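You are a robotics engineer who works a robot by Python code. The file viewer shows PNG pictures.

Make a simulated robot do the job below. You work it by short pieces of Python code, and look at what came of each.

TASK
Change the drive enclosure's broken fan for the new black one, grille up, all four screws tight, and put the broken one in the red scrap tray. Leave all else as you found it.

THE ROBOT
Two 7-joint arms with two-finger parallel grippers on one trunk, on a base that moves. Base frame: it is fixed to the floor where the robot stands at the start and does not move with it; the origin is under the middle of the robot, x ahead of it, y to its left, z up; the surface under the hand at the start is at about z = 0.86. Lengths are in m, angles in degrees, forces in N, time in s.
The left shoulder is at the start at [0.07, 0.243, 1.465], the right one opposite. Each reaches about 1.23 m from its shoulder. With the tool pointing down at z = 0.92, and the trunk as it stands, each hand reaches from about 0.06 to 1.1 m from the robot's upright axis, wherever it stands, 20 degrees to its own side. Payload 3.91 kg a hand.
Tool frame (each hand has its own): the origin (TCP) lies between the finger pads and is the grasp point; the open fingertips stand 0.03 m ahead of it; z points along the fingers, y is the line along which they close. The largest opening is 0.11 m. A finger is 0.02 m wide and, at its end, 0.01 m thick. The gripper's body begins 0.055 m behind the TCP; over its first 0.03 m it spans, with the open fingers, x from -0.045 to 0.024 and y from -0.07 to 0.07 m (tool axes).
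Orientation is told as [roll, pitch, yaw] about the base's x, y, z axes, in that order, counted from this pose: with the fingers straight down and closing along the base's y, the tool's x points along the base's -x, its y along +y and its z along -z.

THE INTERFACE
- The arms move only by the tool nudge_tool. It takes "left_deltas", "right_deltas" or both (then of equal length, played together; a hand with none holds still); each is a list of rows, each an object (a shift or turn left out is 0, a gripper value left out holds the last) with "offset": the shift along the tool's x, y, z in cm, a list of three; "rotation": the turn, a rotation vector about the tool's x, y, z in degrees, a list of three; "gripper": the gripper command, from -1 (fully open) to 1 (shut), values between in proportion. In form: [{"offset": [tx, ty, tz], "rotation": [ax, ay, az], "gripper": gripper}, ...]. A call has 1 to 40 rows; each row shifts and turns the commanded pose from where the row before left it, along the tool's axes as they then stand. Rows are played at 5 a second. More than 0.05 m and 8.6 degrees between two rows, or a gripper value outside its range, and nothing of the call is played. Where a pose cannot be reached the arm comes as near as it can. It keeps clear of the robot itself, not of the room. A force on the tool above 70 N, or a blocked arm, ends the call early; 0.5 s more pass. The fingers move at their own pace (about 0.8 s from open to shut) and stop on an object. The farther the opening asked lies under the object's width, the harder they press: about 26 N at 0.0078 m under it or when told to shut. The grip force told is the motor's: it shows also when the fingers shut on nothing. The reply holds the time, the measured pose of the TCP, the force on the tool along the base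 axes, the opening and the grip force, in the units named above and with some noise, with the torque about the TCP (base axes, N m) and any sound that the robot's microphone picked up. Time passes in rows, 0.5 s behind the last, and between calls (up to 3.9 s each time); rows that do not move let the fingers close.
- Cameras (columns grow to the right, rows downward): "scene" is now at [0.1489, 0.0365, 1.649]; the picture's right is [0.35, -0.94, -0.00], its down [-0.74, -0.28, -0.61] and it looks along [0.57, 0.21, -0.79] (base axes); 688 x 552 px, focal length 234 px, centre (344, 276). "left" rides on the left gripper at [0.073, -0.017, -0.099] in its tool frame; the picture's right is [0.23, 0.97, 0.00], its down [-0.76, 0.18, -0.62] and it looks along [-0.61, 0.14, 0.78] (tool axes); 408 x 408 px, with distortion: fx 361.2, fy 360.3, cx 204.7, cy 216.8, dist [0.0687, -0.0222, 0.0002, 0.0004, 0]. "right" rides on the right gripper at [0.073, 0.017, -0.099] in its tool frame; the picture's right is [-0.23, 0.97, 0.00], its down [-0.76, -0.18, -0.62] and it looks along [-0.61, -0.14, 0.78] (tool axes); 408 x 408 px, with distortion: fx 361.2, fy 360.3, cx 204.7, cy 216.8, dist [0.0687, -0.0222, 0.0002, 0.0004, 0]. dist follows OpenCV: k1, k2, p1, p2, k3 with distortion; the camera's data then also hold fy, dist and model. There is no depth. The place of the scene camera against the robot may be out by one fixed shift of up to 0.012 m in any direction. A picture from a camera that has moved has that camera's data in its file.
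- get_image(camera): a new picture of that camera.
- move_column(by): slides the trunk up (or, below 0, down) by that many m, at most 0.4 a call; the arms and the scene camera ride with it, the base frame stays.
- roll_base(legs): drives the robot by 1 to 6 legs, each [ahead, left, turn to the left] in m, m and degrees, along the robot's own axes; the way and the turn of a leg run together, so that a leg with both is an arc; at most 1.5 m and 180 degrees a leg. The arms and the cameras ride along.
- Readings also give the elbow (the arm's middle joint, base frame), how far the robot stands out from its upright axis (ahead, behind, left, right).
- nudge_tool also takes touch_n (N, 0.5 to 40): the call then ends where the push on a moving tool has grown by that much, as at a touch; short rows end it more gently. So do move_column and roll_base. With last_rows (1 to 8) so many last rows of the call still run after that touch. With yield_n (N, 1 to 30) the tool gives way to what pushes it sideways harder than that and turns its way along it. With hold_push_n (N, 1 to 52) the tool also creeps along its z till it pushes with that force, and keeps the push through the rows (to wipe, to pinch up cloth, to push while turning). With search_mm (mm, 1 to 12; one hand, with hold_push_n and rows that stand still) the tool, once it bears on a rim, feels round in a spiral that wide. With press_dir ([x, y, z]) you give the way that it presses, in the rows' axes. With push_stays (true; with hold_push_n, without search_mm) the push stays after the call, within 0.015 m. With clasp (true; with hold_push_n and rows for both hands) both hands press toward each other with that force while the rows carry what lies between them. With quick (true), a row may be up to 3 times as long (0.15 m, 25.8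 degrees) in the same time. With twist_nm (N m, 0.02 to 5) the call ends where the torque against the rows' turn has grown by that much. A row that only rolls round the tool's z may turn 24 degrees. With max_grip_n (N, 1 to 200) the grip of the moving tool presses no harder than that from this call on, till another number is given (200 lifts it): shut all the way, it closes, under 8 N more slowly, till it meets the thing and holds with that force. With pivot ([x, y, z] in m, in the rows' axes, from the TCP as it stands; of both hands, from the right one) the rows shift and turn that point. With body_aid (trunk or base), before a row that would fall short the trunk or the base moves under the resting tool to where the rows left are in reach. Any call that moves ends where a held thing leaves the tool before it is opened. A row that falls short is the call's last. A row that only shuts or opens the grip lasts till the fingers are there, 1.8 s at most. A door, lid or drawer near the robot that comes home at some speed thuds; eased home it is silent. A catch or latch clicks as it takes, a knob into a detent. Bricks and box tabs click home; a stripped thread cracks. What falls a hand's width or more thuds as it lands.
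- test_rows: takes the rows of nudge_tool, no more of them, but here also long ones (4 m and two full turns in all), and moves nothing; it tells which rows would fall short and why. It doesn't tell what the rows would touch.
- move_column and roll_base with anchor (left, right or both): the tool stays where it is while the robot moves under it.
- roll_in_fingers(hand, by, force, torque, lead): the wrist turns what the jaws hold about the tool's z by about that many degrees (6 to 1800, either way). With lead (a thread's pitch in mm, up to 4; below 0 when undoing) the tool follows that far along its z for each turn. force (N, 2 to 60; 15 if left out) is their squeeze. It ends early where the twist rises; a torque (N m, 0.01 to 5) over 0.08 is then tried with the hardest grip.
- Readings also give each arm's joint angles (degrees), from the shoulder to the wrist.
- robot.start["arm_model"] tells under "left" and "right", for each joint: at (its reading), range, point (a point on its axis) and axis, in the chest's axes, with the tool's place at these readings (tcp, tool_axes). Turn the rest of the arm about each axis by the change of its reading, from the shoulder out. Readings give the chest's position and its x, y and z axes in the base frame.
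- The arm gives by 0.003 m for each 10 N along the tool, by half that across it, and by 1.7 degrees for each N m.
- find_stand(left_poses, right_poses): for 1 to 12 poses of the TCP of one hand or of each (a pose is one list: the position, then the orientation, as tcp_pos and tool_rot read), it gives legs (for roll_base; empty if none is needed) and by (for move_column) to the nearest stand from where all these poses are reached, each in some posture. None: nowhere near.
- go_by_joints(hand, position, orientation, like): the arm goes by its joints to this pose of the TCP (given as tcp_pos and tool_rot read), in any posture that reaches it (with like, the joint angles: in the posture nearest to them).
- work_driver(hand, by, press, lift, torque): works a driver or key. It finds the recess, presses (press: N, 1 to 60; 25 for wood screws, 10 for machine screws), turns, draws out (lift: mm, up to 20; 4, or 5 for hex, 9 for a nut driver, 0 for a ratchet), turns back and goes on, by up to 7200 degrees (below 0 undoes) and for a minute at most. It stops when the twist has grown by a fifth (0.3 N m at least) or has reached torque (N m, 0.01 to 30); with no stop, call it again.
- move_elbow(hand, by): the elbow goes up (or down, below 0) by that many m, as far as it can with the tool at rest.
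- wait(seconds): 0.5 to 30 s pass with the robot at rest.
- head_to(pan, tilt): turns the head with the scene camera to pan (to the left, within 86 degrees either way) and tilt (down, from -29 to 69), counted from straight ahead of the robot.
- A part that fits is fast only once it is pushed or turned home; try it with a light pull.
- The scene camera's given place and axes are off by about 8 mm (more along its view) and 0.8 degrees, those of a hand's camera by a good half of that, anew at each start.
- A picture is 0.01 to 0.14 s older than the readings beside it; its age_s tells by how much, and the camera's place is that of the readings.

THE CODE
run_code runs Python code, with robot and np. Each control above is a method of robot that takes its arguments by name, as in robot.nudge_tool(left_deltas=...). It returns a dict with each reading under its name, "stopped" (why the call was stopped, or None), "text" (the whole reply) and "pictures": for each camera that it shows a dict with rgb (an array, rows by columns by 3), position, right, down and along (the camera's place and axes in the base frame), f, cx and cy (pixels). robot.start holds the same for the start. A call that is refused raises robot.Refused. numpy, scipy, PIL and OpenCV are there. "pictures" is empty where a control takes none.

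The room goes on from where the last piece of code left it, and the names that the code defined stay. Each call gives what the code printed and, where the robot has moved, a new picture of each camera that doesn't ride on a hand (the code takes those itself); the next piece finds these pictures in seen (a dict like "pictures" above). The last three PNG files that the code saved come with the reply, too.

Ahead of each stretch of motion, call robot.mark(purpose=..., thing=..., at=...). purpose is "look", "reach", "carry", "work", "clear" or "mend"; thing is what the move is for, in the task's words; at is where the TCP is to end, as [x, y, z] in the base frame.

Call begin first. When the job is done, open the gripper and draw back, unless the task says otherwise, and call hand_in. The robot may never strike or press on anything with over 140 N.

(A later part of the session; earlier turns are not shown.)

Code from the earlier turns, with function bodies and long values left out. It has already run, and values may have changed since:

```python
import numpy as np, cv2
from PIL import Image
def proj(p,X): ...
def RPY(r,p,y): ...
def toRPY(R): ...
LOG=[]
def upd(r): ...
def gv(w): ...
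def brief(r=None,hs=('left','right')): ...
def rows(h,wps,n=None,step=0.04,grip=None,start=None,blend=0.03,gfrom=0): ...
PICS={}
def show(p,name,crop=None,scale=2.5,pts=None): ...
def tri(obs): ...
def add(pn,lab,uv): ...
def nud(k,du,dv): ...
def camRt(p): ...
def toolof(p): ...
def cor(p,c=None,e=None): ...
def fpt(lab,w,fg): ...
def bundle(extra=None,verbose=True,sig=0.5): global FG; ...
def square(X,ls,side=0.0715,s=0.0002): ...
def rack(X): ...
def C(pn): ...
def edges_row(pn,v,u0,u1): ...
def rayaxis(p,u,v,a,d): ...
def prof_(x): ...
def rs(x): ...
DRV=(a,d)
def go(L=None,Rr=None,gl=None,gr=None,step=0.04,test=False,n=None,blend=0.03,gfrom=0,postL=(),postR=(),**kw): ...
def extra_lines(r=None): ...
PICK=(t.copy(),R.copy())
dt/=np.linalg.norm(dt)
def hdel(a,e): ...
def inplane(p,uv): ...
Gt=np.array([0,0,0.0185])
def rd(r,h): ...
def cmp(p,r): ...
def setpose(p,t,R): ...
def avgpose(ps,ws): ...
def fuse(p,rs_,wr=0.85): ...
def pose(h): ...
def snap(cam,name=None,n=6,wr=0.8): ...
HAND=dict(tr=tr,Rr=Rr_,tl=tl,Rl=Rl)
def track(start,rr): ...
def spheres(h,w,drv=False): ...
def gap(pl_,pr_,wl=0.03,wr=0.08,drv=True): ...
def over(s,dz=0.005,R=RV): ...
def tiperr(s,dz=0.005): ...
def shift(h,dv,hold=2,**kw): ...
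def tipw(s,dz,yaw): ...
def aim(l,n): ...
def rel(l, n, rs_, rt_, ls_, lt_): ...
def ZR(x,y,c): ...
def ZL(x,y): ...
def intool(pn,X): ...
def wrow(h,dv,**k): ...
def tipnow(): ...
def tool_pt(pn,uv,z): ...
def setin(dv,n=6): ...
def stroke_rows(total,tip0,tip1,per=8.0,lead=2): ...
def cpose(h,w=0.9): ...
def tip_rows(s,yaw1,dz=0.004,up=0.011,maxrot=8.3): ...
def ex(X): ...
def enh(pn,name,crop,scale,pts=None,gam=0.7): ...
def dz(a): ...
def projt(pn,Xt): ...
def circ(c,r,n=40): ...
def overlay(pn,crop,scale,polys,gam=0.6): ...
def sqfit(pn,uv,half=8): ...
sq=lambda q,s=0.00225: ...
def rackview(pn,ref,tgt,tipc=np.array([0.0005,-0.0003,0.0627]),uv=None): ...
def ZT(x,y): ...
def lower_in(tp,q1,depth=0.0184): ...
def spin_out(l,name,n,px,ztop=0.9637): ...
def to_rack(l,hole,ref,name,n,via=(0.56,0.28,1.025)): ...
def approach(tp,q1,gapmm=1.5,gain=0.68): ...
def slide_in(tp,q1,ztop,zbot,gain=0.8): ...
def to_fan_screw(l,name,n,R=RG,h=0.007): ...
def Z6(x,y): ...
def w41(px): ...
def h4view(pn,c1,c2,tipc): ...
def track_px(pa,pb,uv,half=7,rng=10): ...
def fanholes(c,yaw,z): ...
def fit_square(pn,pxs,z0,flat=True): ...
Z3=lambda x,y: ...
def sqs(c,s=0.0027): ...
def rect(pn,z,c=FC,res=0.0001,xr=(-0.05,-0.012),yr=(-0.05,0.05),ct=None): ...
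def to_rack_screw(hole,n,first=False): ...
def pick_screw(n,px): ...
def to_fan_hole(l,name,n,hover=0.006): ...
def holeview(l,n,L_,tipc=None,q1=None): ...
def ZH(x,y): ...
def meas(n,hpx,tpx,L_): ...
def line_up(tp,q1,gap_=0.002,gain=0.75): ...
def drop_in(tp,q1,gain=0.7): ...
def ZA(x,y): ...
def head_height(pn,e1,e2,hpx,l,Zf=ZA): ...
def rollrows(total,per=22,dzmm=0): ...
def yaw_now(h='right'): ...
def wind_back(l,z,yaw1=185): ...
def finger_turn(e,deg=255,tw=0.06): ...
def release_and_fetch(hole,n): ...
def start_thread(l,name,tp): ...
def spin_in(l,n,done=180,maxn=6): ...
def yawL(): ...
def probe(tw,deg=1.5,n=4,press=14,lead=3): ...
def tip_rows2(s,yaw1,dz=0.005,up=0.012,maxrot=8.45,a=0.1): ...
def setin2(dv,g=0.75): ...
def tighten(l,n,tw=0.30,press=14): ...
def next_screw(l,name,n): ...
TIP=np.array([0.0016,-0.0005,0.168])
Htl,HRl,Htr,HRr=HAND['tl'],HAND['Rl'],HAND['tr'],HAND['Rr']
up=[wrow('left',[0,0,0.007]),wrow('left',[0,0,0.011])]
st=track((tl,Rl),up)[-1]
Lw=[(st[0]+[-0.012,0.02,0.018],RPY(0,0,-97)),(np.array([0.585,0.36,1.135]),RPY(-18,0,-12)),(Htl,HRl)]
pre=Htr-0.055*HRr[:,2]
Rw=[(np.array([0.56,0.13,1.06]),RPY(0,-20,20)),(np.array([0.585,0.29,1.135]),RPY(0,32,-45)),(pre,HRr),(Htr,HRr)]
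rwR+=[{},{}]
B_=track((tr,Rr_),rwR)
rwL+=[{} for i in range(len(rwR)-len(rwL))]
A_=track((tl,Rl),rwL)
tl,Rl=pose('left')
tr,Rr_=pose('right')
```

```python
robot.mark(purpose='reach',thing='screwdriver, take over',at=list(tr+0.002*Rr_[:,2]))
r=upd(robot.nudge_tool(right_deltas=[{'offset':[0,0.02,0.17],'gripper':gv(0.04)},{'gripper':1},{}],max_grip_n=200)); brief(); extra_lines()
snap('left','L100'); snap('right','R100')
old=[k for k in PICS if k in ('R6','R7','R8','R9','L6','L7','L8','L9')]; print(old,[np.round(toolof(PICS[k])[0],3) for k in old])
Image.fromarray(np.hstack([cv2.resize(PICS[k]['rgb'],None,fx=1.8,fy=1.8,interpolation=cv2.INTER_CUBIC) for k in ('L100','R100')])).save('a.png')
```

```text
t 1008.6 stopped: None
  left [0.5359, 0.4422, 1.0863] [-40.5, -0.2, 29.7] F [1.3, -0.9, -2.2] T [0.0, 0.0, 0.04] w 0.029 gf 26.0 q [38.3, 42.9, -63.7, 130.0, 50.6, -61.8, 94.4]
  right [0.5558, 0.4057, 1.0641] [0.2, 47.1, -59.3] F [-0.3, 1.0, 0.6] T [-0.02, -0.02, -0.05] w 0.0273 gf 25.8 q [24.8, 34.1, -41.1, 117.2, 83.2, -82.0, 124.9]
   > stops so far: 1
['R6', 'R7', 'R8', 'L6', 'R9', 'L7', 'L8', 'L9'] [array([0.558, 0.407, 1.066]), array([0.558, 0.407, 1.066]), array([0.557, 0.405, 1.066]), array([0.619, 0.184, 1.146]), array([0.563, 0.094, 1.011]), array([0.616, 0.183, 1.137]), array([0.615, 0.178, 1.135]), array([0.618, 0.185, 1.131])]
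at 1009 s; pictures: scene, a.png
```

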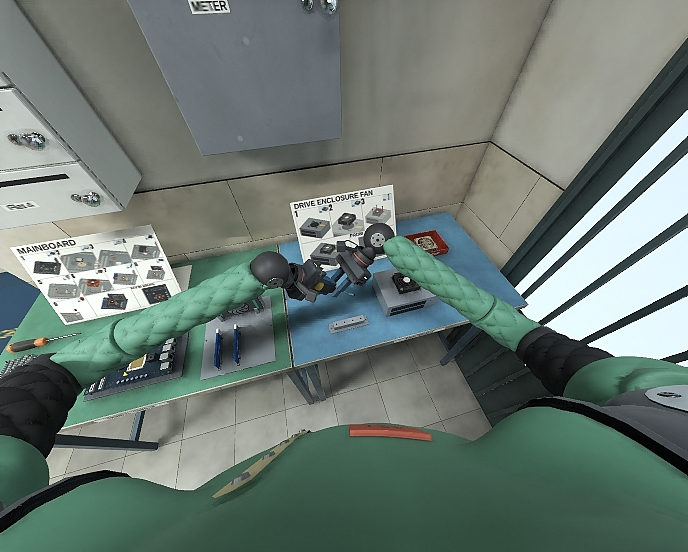

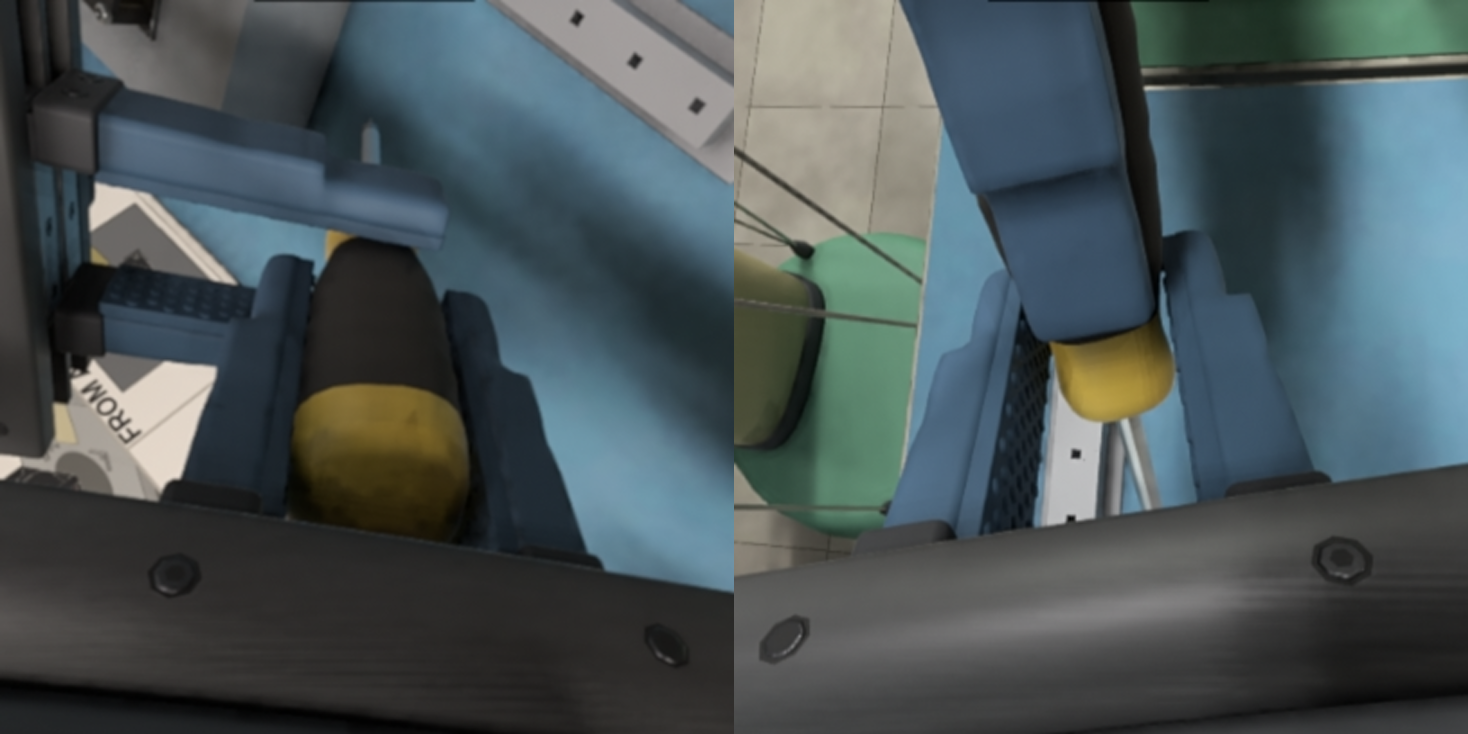

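```python
tl,Rl=pose('left'); tr,Rr_=pose('right')
tipR=Rr_.T@(tl+Rl@TIP-tr); endR=Rr_.T@(tl+Rl@np.array([0,0,-0.035])-tr); print('tip, end in right frame',tipR,endR)
print('at PICK: tip',PICK[0]+PICK[1]@tipR,'end',PICK[0]+PICK[1]@endR)
Lw=[(tl-0.09*Rl[:,2],Rl),(np.array([0.44,0.76,1.17]),RPY(0,0,10))]
rwL=[{'gripper':gv(0.055)}]+rows('left',Lw,n=18,blend=0.03)
Rw=[(np.array([0.548,0.44,1.035]),RPY(0,25,-25)),(PICK[0]+[0,0,0.05],PICK[1]),(PICK[0]+[0,0,0.009],PICK[1])]
rwR=[{} for i in range(7)]+rows('right',Rw,n=19,blend=0.025)+[{}]
rwL+=[{} for i in range(len(rwR)-len(rwL))]
print(len(rwL),max(np.linalg.norm(x.get('rotation',[0,0,0])) for x in rwL+rwR),max(np.linalg.norm(x.get('offset',[0,0,0])) for x in rwL+rwR))
A_=track((tl,Rl),rwL); B_=track((tr,Rr_),rwR)
for k,(a,b) in enumerate(zip(A_,B_)):
    e_=b[0]+b[1]@endR; S_=spheres('left',0.055); d_=(np.linalg.norm(a[0]+S_[:,:3]@a[1].T-e_,axis=1)-S_[:,3]).min()
    print(k,np.round(a[0],3),'R',np.round(b[0],3),'tip',np.round(b[0]+b[1]@tipR,3),'gap',round(gap(a,b,wl=0.055,wr=0.028,drv=False),3),'end-left',round(d_-0.015,3))
print(robot.test_rows(left_deltas=rwL,right_deltas=rwR)['text'])
```

```text
tip, end in right frame [-0.1233 -0.0016  0.0219] [0.0795 0.0018 0.0139]
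at PICK: tip [0.6396 0.5449 0.8676] end [0.4493 0.4748 0.8765]
27 7.554833957394694 2.9030004510116356
0 [0.536 0.442 1.086] R [0.556 0.406 1.064] tip [0.589 0.347 0.959] gap 0.005 end-left -0.002
1 [0.535 0.444 1.088] R [0.556 0.406 1.064] tip [0.589 0.347 0.959] gap 0.007 end-left 0.001
2 [0.532 0.448 1.094] R [0.556 0.406 1.064] tip [0.589 0.347 0.959] gap 0.014 end-left 0.008
3 [0.528 0.456 1.105] R [0.556 0.406 1.064] tip [0.589 0.347 0.959] gap 0.026 end-left 0.009
4 [0.522 0.466 1.119] R [0.556 0.406 1.064] tip [0.589 0.347 0.959] gap 0.043 end-left 0.008
5 [0.514 0.48  1.137] R [0.556 0.406 1.064] tip [0.589 0.347 0.959] gap 0.046 end-left 0.009
6 [0.506 0.5   1.152] R [0.556 0.406 1.064] tip [0.589 0.347 0.959] gap 0.059 end-left 0.018
7 [0.498 0.527 1.157] R [0.556 0.406 1.064] tip [0.59  0.347 0.959] gap 0.08 end-left 0.029
8 [0.491 0.555 1.158] R [0.555 0.408 1.062] tip [0.593 0.348 0.959] gap 0.103 end-left 0.047
9 [0.484 0.583 1.16 ] R [0.555 0.411 1.06 ] tip [0.598 0.351 0.959] gap 0.123 end-left 0.069
10 [0.477 0.611 1.161] R [0.554 0.415 1.057] tip [0.604 0.355 0.959] gap 0.14 end-left 0.093
11 [0.47  0.639 1.163] R [0.553 0.42  1.052] tip [0.612 0.361 0.959] gap 0.155 end-left 0.119
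12 [0.463 0.667 1.165] R [0.551 0.426 1.047] tip [0.621 0.37  0.96 ] gap 0.168 end-left 0.146
13 [0.456 0.695 1.166] R [0.55  0.432 1.042] tip [0.63  0.38  0.961] gap 0.176 end-left 0.175
14 [0.45  0.718 1.168] R [0.548 0.439 1.036] tip [0.638 0.392 0.962] gap 0.181 end-left 0.2
15 [0.446 0.737 1.169] R [0.545 0.447 1.025] tip [0.645 0.41  0.957] gap 0.189 end-left 0.223
16 [0.443 0.75  1.169] R [0.542 0.456 1.011] tip [0.649 0.431 0.95 ] gap 0.197 end-left 0.243
17 [0.441 0.757 1.17 ] R [0.538 0.465 0.997] tip [0.651 0.453 0.944] gap 0.204 end-left 0.259
18 [0.44 0.76 1.17] R [0.535 0.474 0.983] tip [0.651 0.475 0.937] gap 0.195 end-left 0.271
19 [0.44 0.76 1.17] R [0.531 0.483 0.969] tip [0.65  0.497 0.931] gap 0.182 end-left 0.282
20 [0.44 0.76 1.17] R [0.528 0.491 0.956] tip [0.646 0.519 0.925] gap 0.172 end-left 0.293
21 [0.44 0.76 1.17] R [0.525 0.498 0.945] tip [0.642 0.536 0.92 ] gap 0.165 end-left 0.303
22 [0.44 0.76 1.17] R [0.524 0.502 0.93 ] tip [0.64  0.545 0.907] gap 0.168 end-left 0.315
23 [0.44 0.76 1.17] R [0.524 0.502 0.913] tip [0.64  0.545 0.891] gap 0.173 end-left 0.326
24 [0.44 0.76 1.17] R [0.524 0.502 0.903] tip [0.64  0.545 0.88 ] gap 0.175 end-left 0.334
25 [0.44 0.76 1.17] R [0.524 0.502 0.899] tip [0.64  0.545 0.877] gap 0.176 end-left 0.336
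26 [0.44 0.76 1.17] R [0.524 0.502 0.899] tip [0.64  0.545 0.877] gap 0.176 end-left 0.336
every row is in reach
at 1009 s; pictures: scene
```

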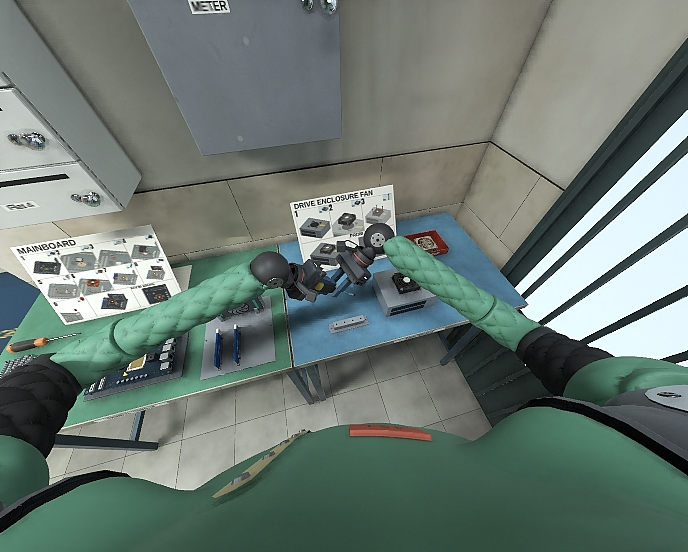

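```python
RP=RPY(0,1.6,21.2)
Lw=[(tl-0.10*Rl[:,2],Rl),(np.array([0.44,0.76,1.18]),RPY(0,0,10))]
rwL=[{'gripper':gv(0.055)}]+rows('left',Lw,n=18,blend=0.022)
Rw=[(np.array([0.548,0.44,1.035]),RPY(0,25,-25)),(PICK[0]+[0,0,0.05],RP),(PICK[0]+[0,0,0.010],RP)]
rwR=[{} for i in range(7)]+rows('right',Rw,n=19,blend=0.025)
rwL+=[{} for i in range(len(rwR)-len(rwL))]
print('tip',PICK[0]+RP@tipR,'end',PICK[0]+RP@endR)
robot.mark(purpose='carry',thing='screwdriver back to its place',at=list(PICK[0]))
r=upd(robot.nudge_tool(left_deltas=rwL,right_deltas=rwR)); brief(); extra_lines()
snap('right','R101')
print([(k,np.round(toolof(PICS[k])[0],3)) for k in ('R2','R3','R4','R5') if k in PICS])
Image.fromarray(np.hstack([cv2.resize(PICS[k]['rgb'],None,fx=1.8,fy=1.8,interpolation=cv2.INTER_CUBIC) for k in ('R5','R101')])).save('a.png')
```

```text
tip [0.639  0.5447 0.8647] end [0.449  0.4746 0.8783]
t 1015.4 stopped: None
  left [0.4377, 0.7599, 1.1803] [0.0, 0.0, 10.3] F [-0.3, 0.6, 0.1] T [0.01, 0.02, 0.0] w 0.055 gf 0.1 q [51.6, 72.9, -60.8, 137.1, 76.5, -92.3, 61.4]
  right [0.5253, 0.5025, 0.9004] [-0.1, 1.7, 21.1] F [0.0, -0.3, 0.0] T [-0.03, 0.04, 0.04] w 0.0273 gf 26.3 q [43.9, 23.1, -80.2, 106.6, 48.2, -92.4, 67.9]
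   > stops so far: 1
[('R2', array([0.619, 0.564, 1.036])), ('R3', array([0.477, 0.482, 0.986])), ('R4', array([0.523, 0.502, 0.897])), ('R5', array([0.524, 0.502, 0.891]))]
at 1015 s; pictures: scene, a.png
```

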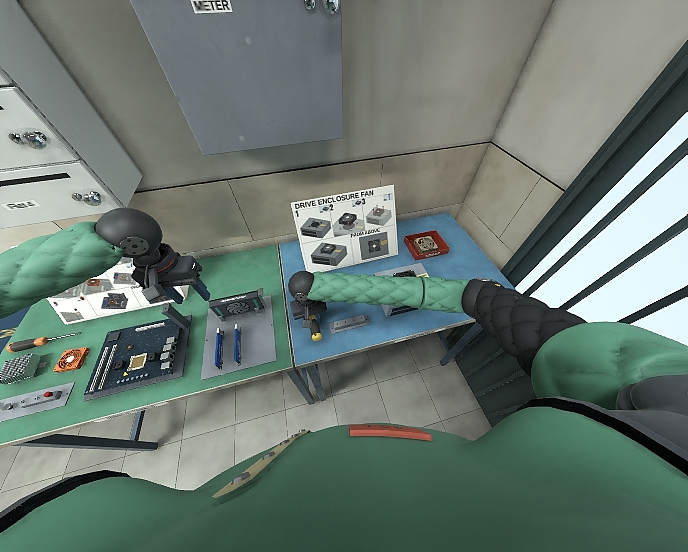

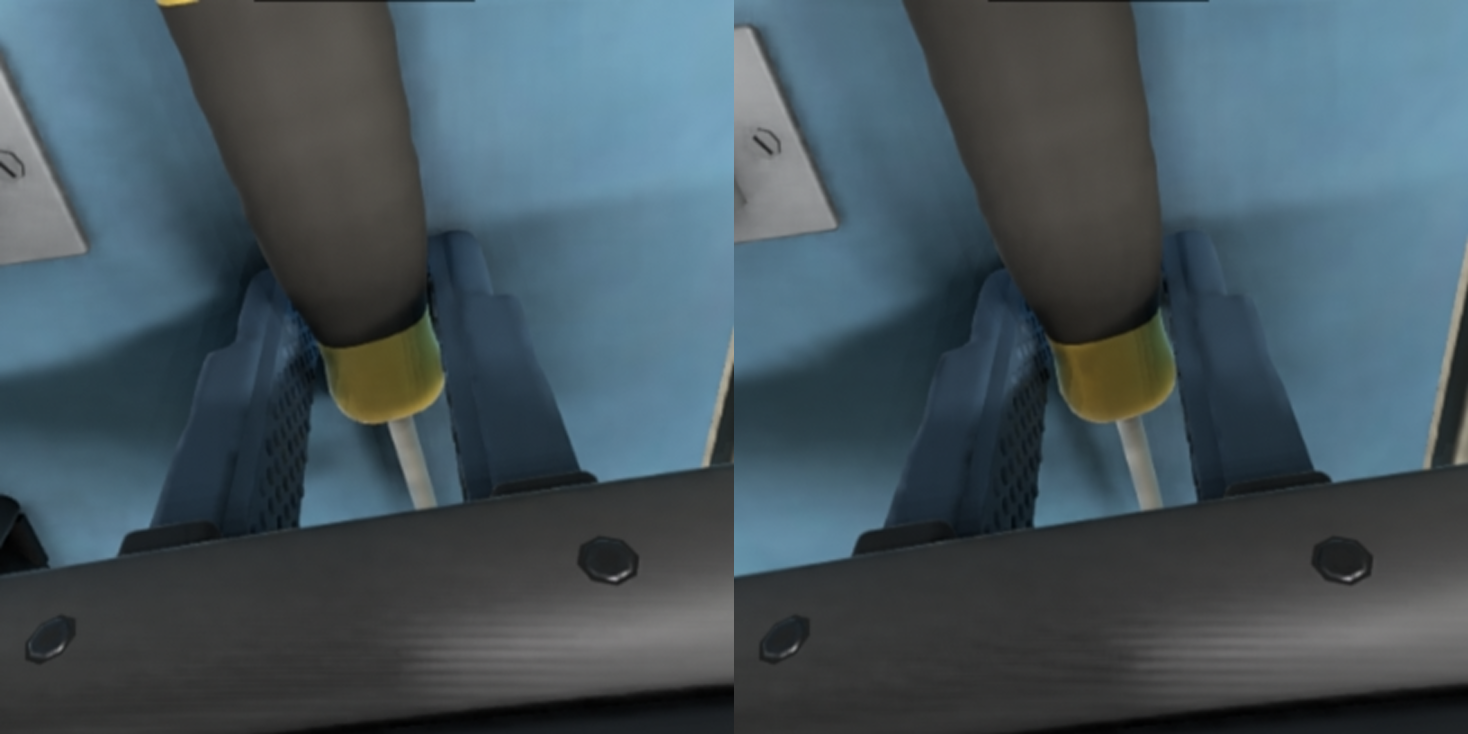

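```python
r=upd(robot.nudge_tool(right_deltas=[wrow('right',[0,0,-0.003])]*2+[wrow('right',[0,0,-0.0015])]*5,touch_n=3)); brief(hs=['right']); extra_lines()
snap('right','R102')
Image.fromarray(np.hstack([cv2.resize(PICS[k]['rgb'],None,fx=1.8,fy=1.8,interpolation=cv2.INTER_CUBIC) for k in ('R5','R102')])).save('a.png')
```

```text
t 1017.3 stopped: stopped in row 7 (right hand): the force on the tool changed by as much as was asked; the commanded pose now lies on the row's line, as far along as the tool got
  right [0.5256, 0.5015, 0.8914] [-0.1, 1.6, 21.1] F [-0.1, -1.1, 0.9] T [0.0, -0.04, 0.04] w 0.0273 gf 25.7 q [43.4, 23.0, -80.5, 105.8, 47.5, -91.7, 67.6]
   > stops so far: 1
   > stopped in row 7 (right hand): the force on the tool changed by as much as was asked; the commanded pose now lies on the row's line, as far along as the tool got
at 1017 s; pictures: scene, a.png
```

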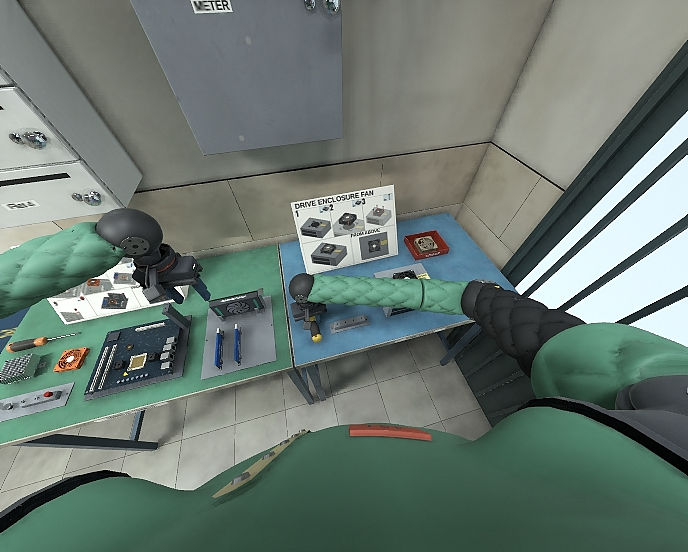

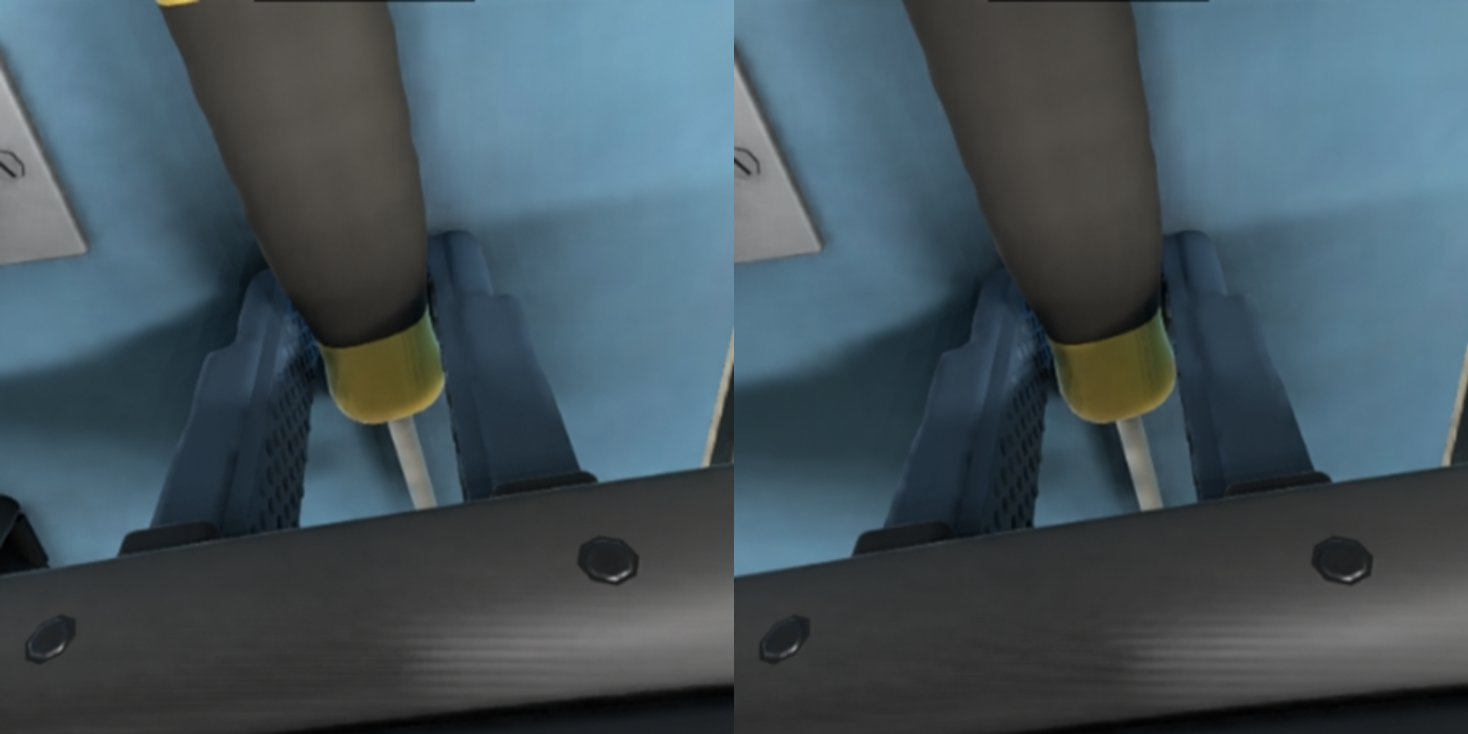

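```python
PE=np.array([0.47,0.42,1.13])
robot.mark(purpose='clear',thing='screwdriver',at=list(PE))
r=upd(robot.nudge_tool(right_deltas=[{'offset':[0,0,-0.05],'gripper':gv(0.05)},{},{}])); brief(hs=['right']); extra_lines()
snap('right','R103')
Image.fromarray(np.hstack([cv2.resize(PICS[k]['rgb'],None,fx=1.8,fy=1.8,interpolation=cv2.INTER_CUBIC) for k in ('R4','R103')])).save('a.png')
```

```text
t 1018.5 stopped: None
  right [0.5248, 0.5026, 0.8914] [-0.2, 1.7, 21.1] F [-0.2, 0.4, -0.2] T [0.04, -0.03, 0.02] w 0.0505 gf 0.0 q [43.4, 22.9, -80.5, 105.8, 47.6, -91.9, 67.6]
   > stops so far: 1
at 1019 s; pictures: scene, a.png
```

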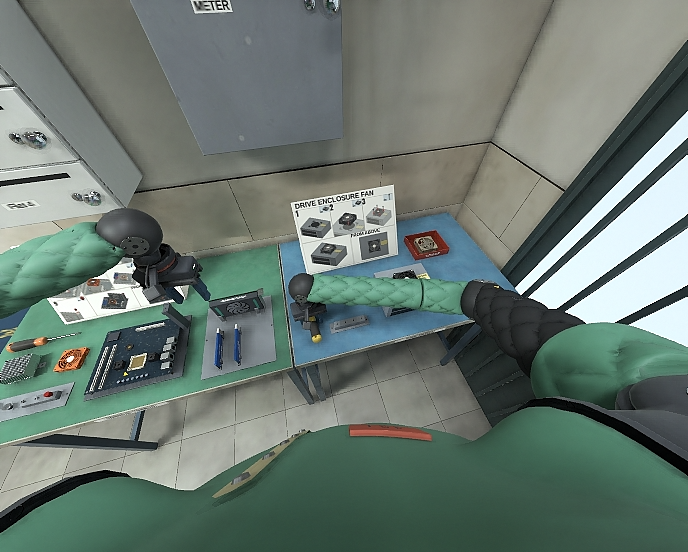

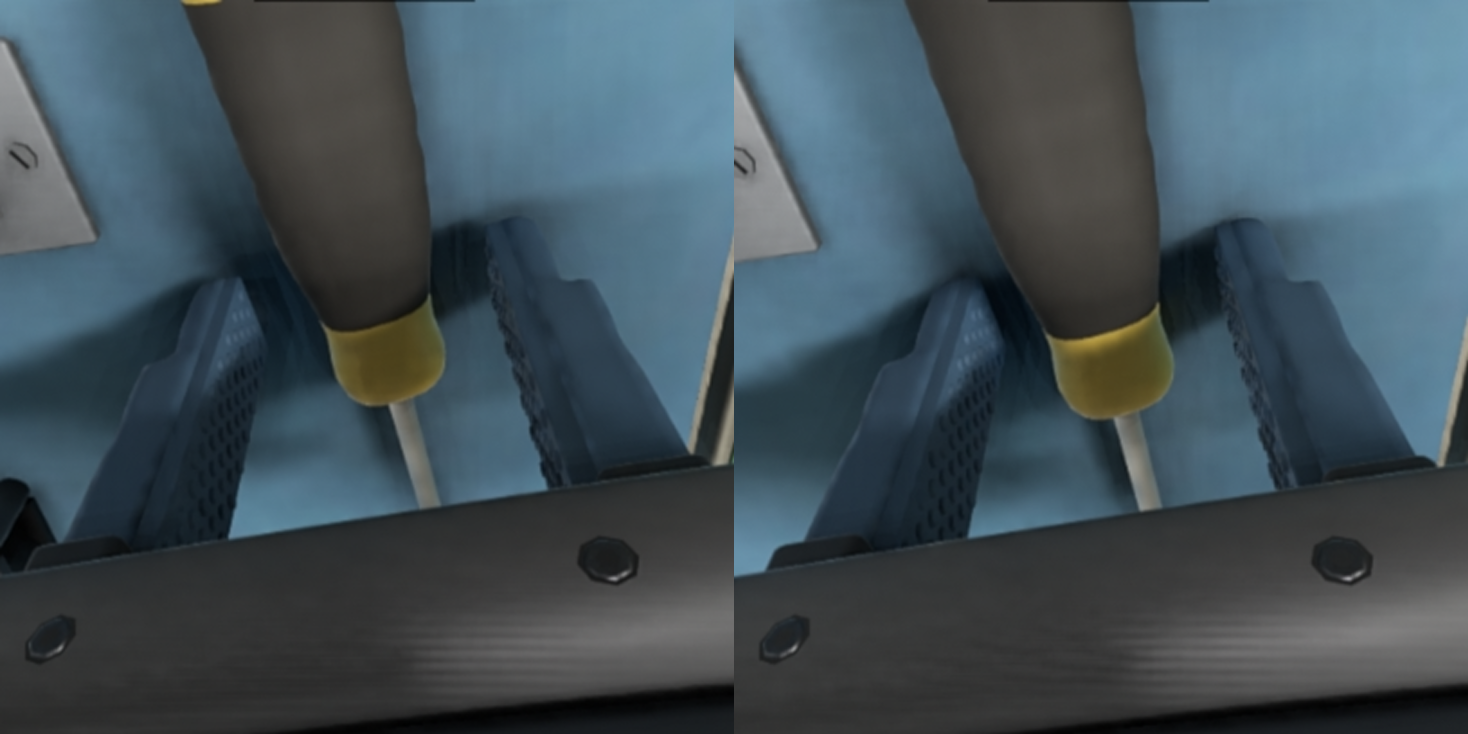

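```python
tr,Rr_=pose('right'); PE=np.array([0.41,0.42,1.08])
Rw=[(tr+[0,0,0.07],Rr_),(PE,RPY(0,0,20))]
rwR=rows('right',Rw,n=12,blend=0.025)
for x in rwR[5:]: x['gripper']=gv(0.066)
print(robot.test_rows(right_deltas=rwR)['text'], min(gap(pose('left'),b,wl=0.055,wr=0.066,drv=False) for b in track((tr,Rr_),rwR)))
robot.mark(purpose='clear',thing='screwdriver',at=list(PE))
r=upd(robot.nudge_tool(right_deltas=rwR)); brief(); extra_lines(); print(r['right_elbow'])
upd(robot.wait(seconds=2))
snap('scene','S104'); snap('right','R104')
cr=lambda k: cv2.resize(PICS[k]['rgb'][170:380,260:540],None,fx=2.6,fy=2.6,interpolation=cv2.INTER_CUBIC)
Image.fromarray(np.hstack([cr('S2'),cr('S104')])).save('a.png')
Image.fromarray(np.hstack([PICS['S2']['rgb'],PICS['S104']['rgb']])).save('b.png')
```

```text
every row is in reach 0.15484528138820616
t 1021.3 stopped: None
  left [0.4394, 0.7594, 1.1792] [0.0, 0.0, 10.3] F [-0.2, -0.7, -0.1] T [-0.01, 0.0, -0.05] w 0.055 gf 0.1 q [51.5, 72.9, -60.9, 137.0, 76.4, -92.2, 61.3]
  right [0.4084, 0.4191, 1.0797] [0.1, -0.2, 19.9] F [0.4, -0.8, -0.3] T [0.0, 0.02, 0.0] w 0.0662 gf 0.1 q [55.4, 31.2, -85.1, 135.3, 58.7, -100.6, 89.6]
   > stops so far: 1
[0.537, -0.0602, 1.1986]
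at 1023 s; pictures: scene, a.png, b.png
```

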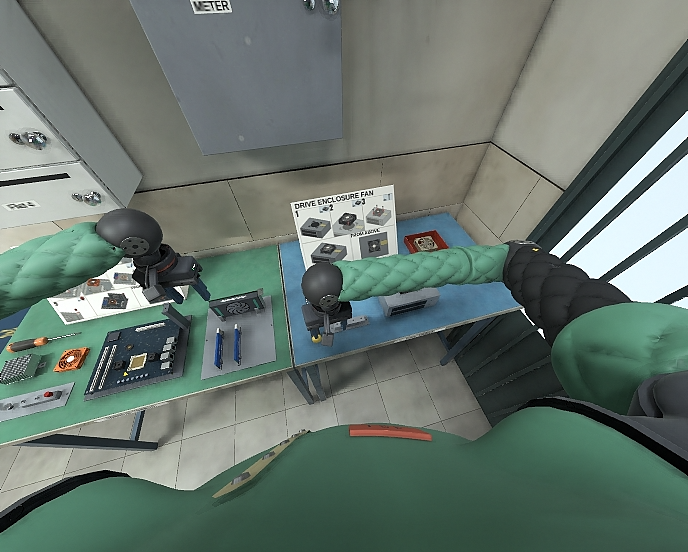

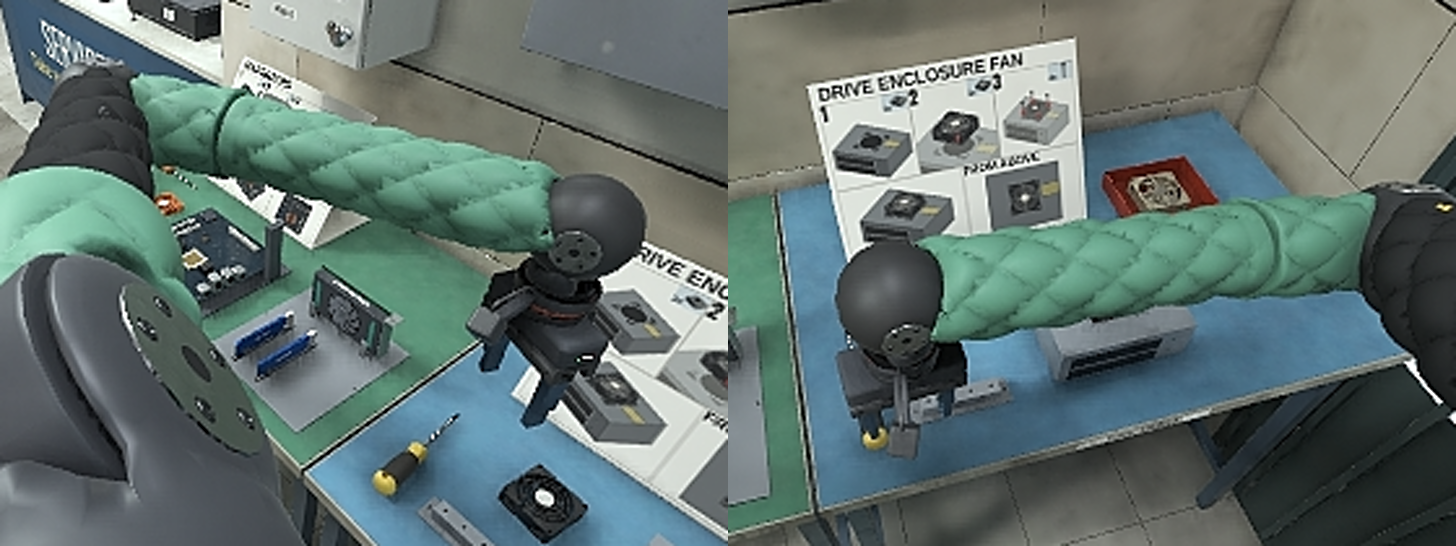

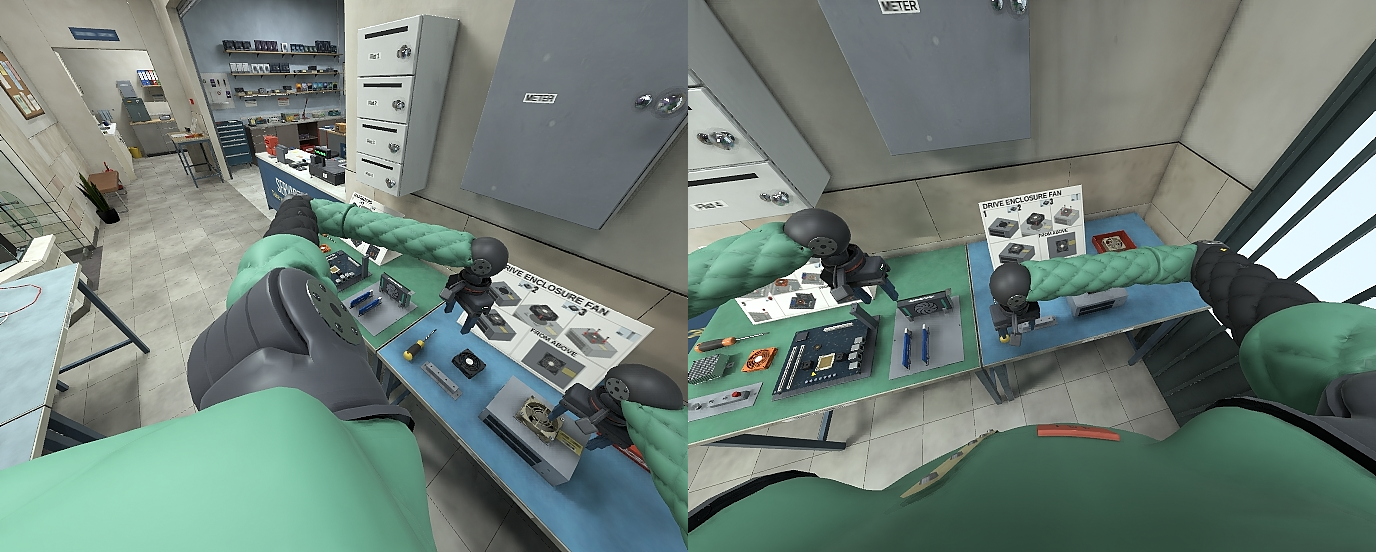

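```python
snap('left','L104')
pol=[np.array([0.451,0.474,0.874]),np.array([0.5241,0.5019,0.872]),np.array([0.640,0.549,0.863])]
show(PICS['R104'],'t.png',(0,0,408,408),2,proj(C('R104'),pol)); a=np.array(Image.open('t.png'))
import os; os.remove('t.png')
Image.fromarray(a).save('a.png')
im0=robot.start['pictures']['scene']['rgb']
Image.fromarray(np.hstack([cv2.resize(PICS['S2']['rgb'][255:405,480:660],None,fx=4.5,fy=4.5,interpolation=cv2.INTER_CUBIC),cv2.resize(PICS['S104']['rgb'][180:330,285:465],None,fx=4.5,fy=4.5,interpolation=cv2.INTER_CUBIC)])).save('b.png')
```

```text
at 1023 s; pictures: a.png, b.png
```

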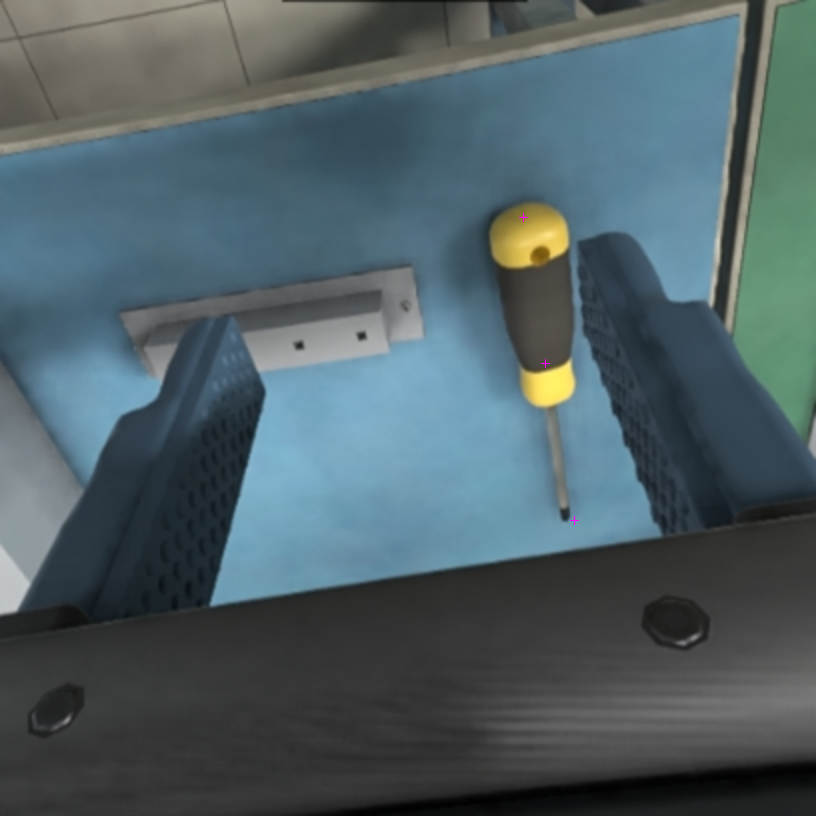

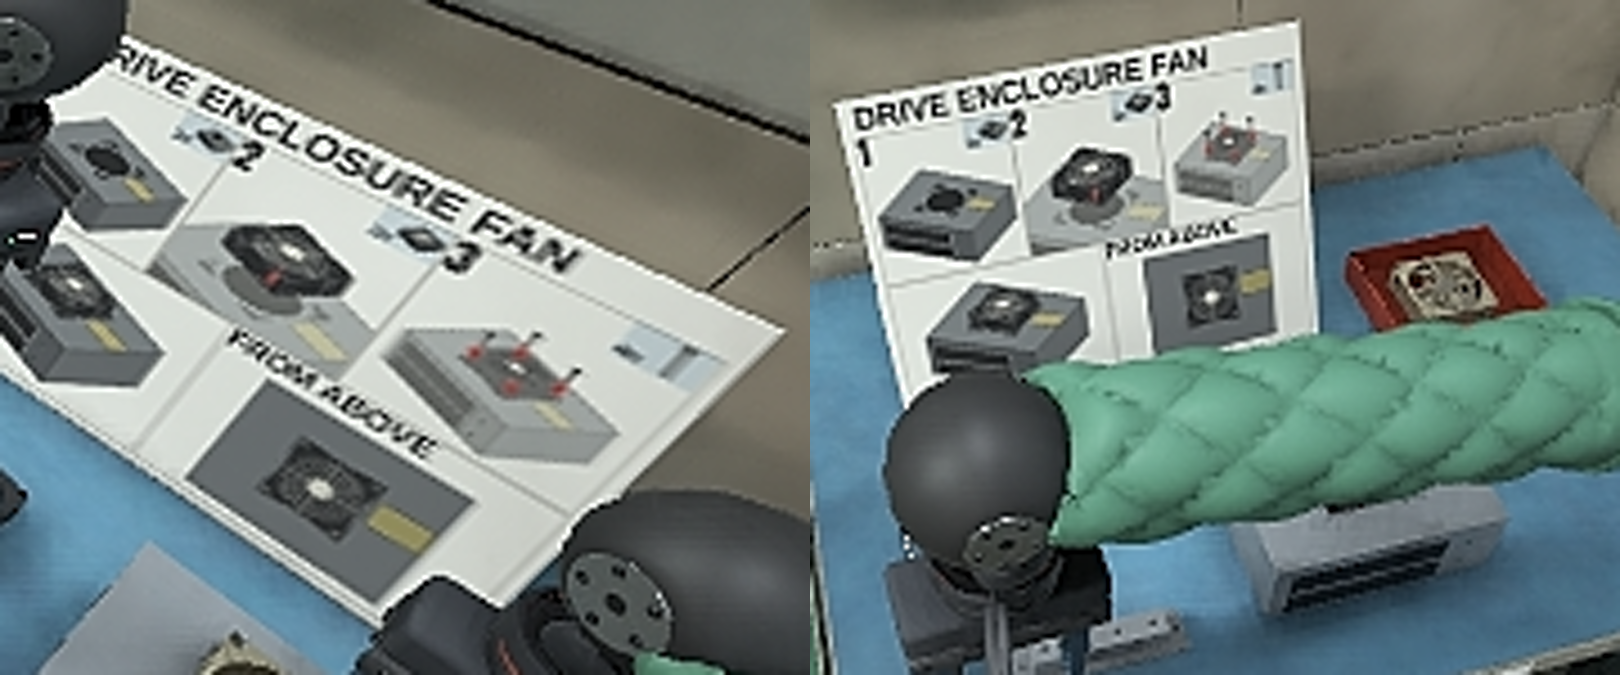

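Request:
hand_in()

```text
Handed in.
```

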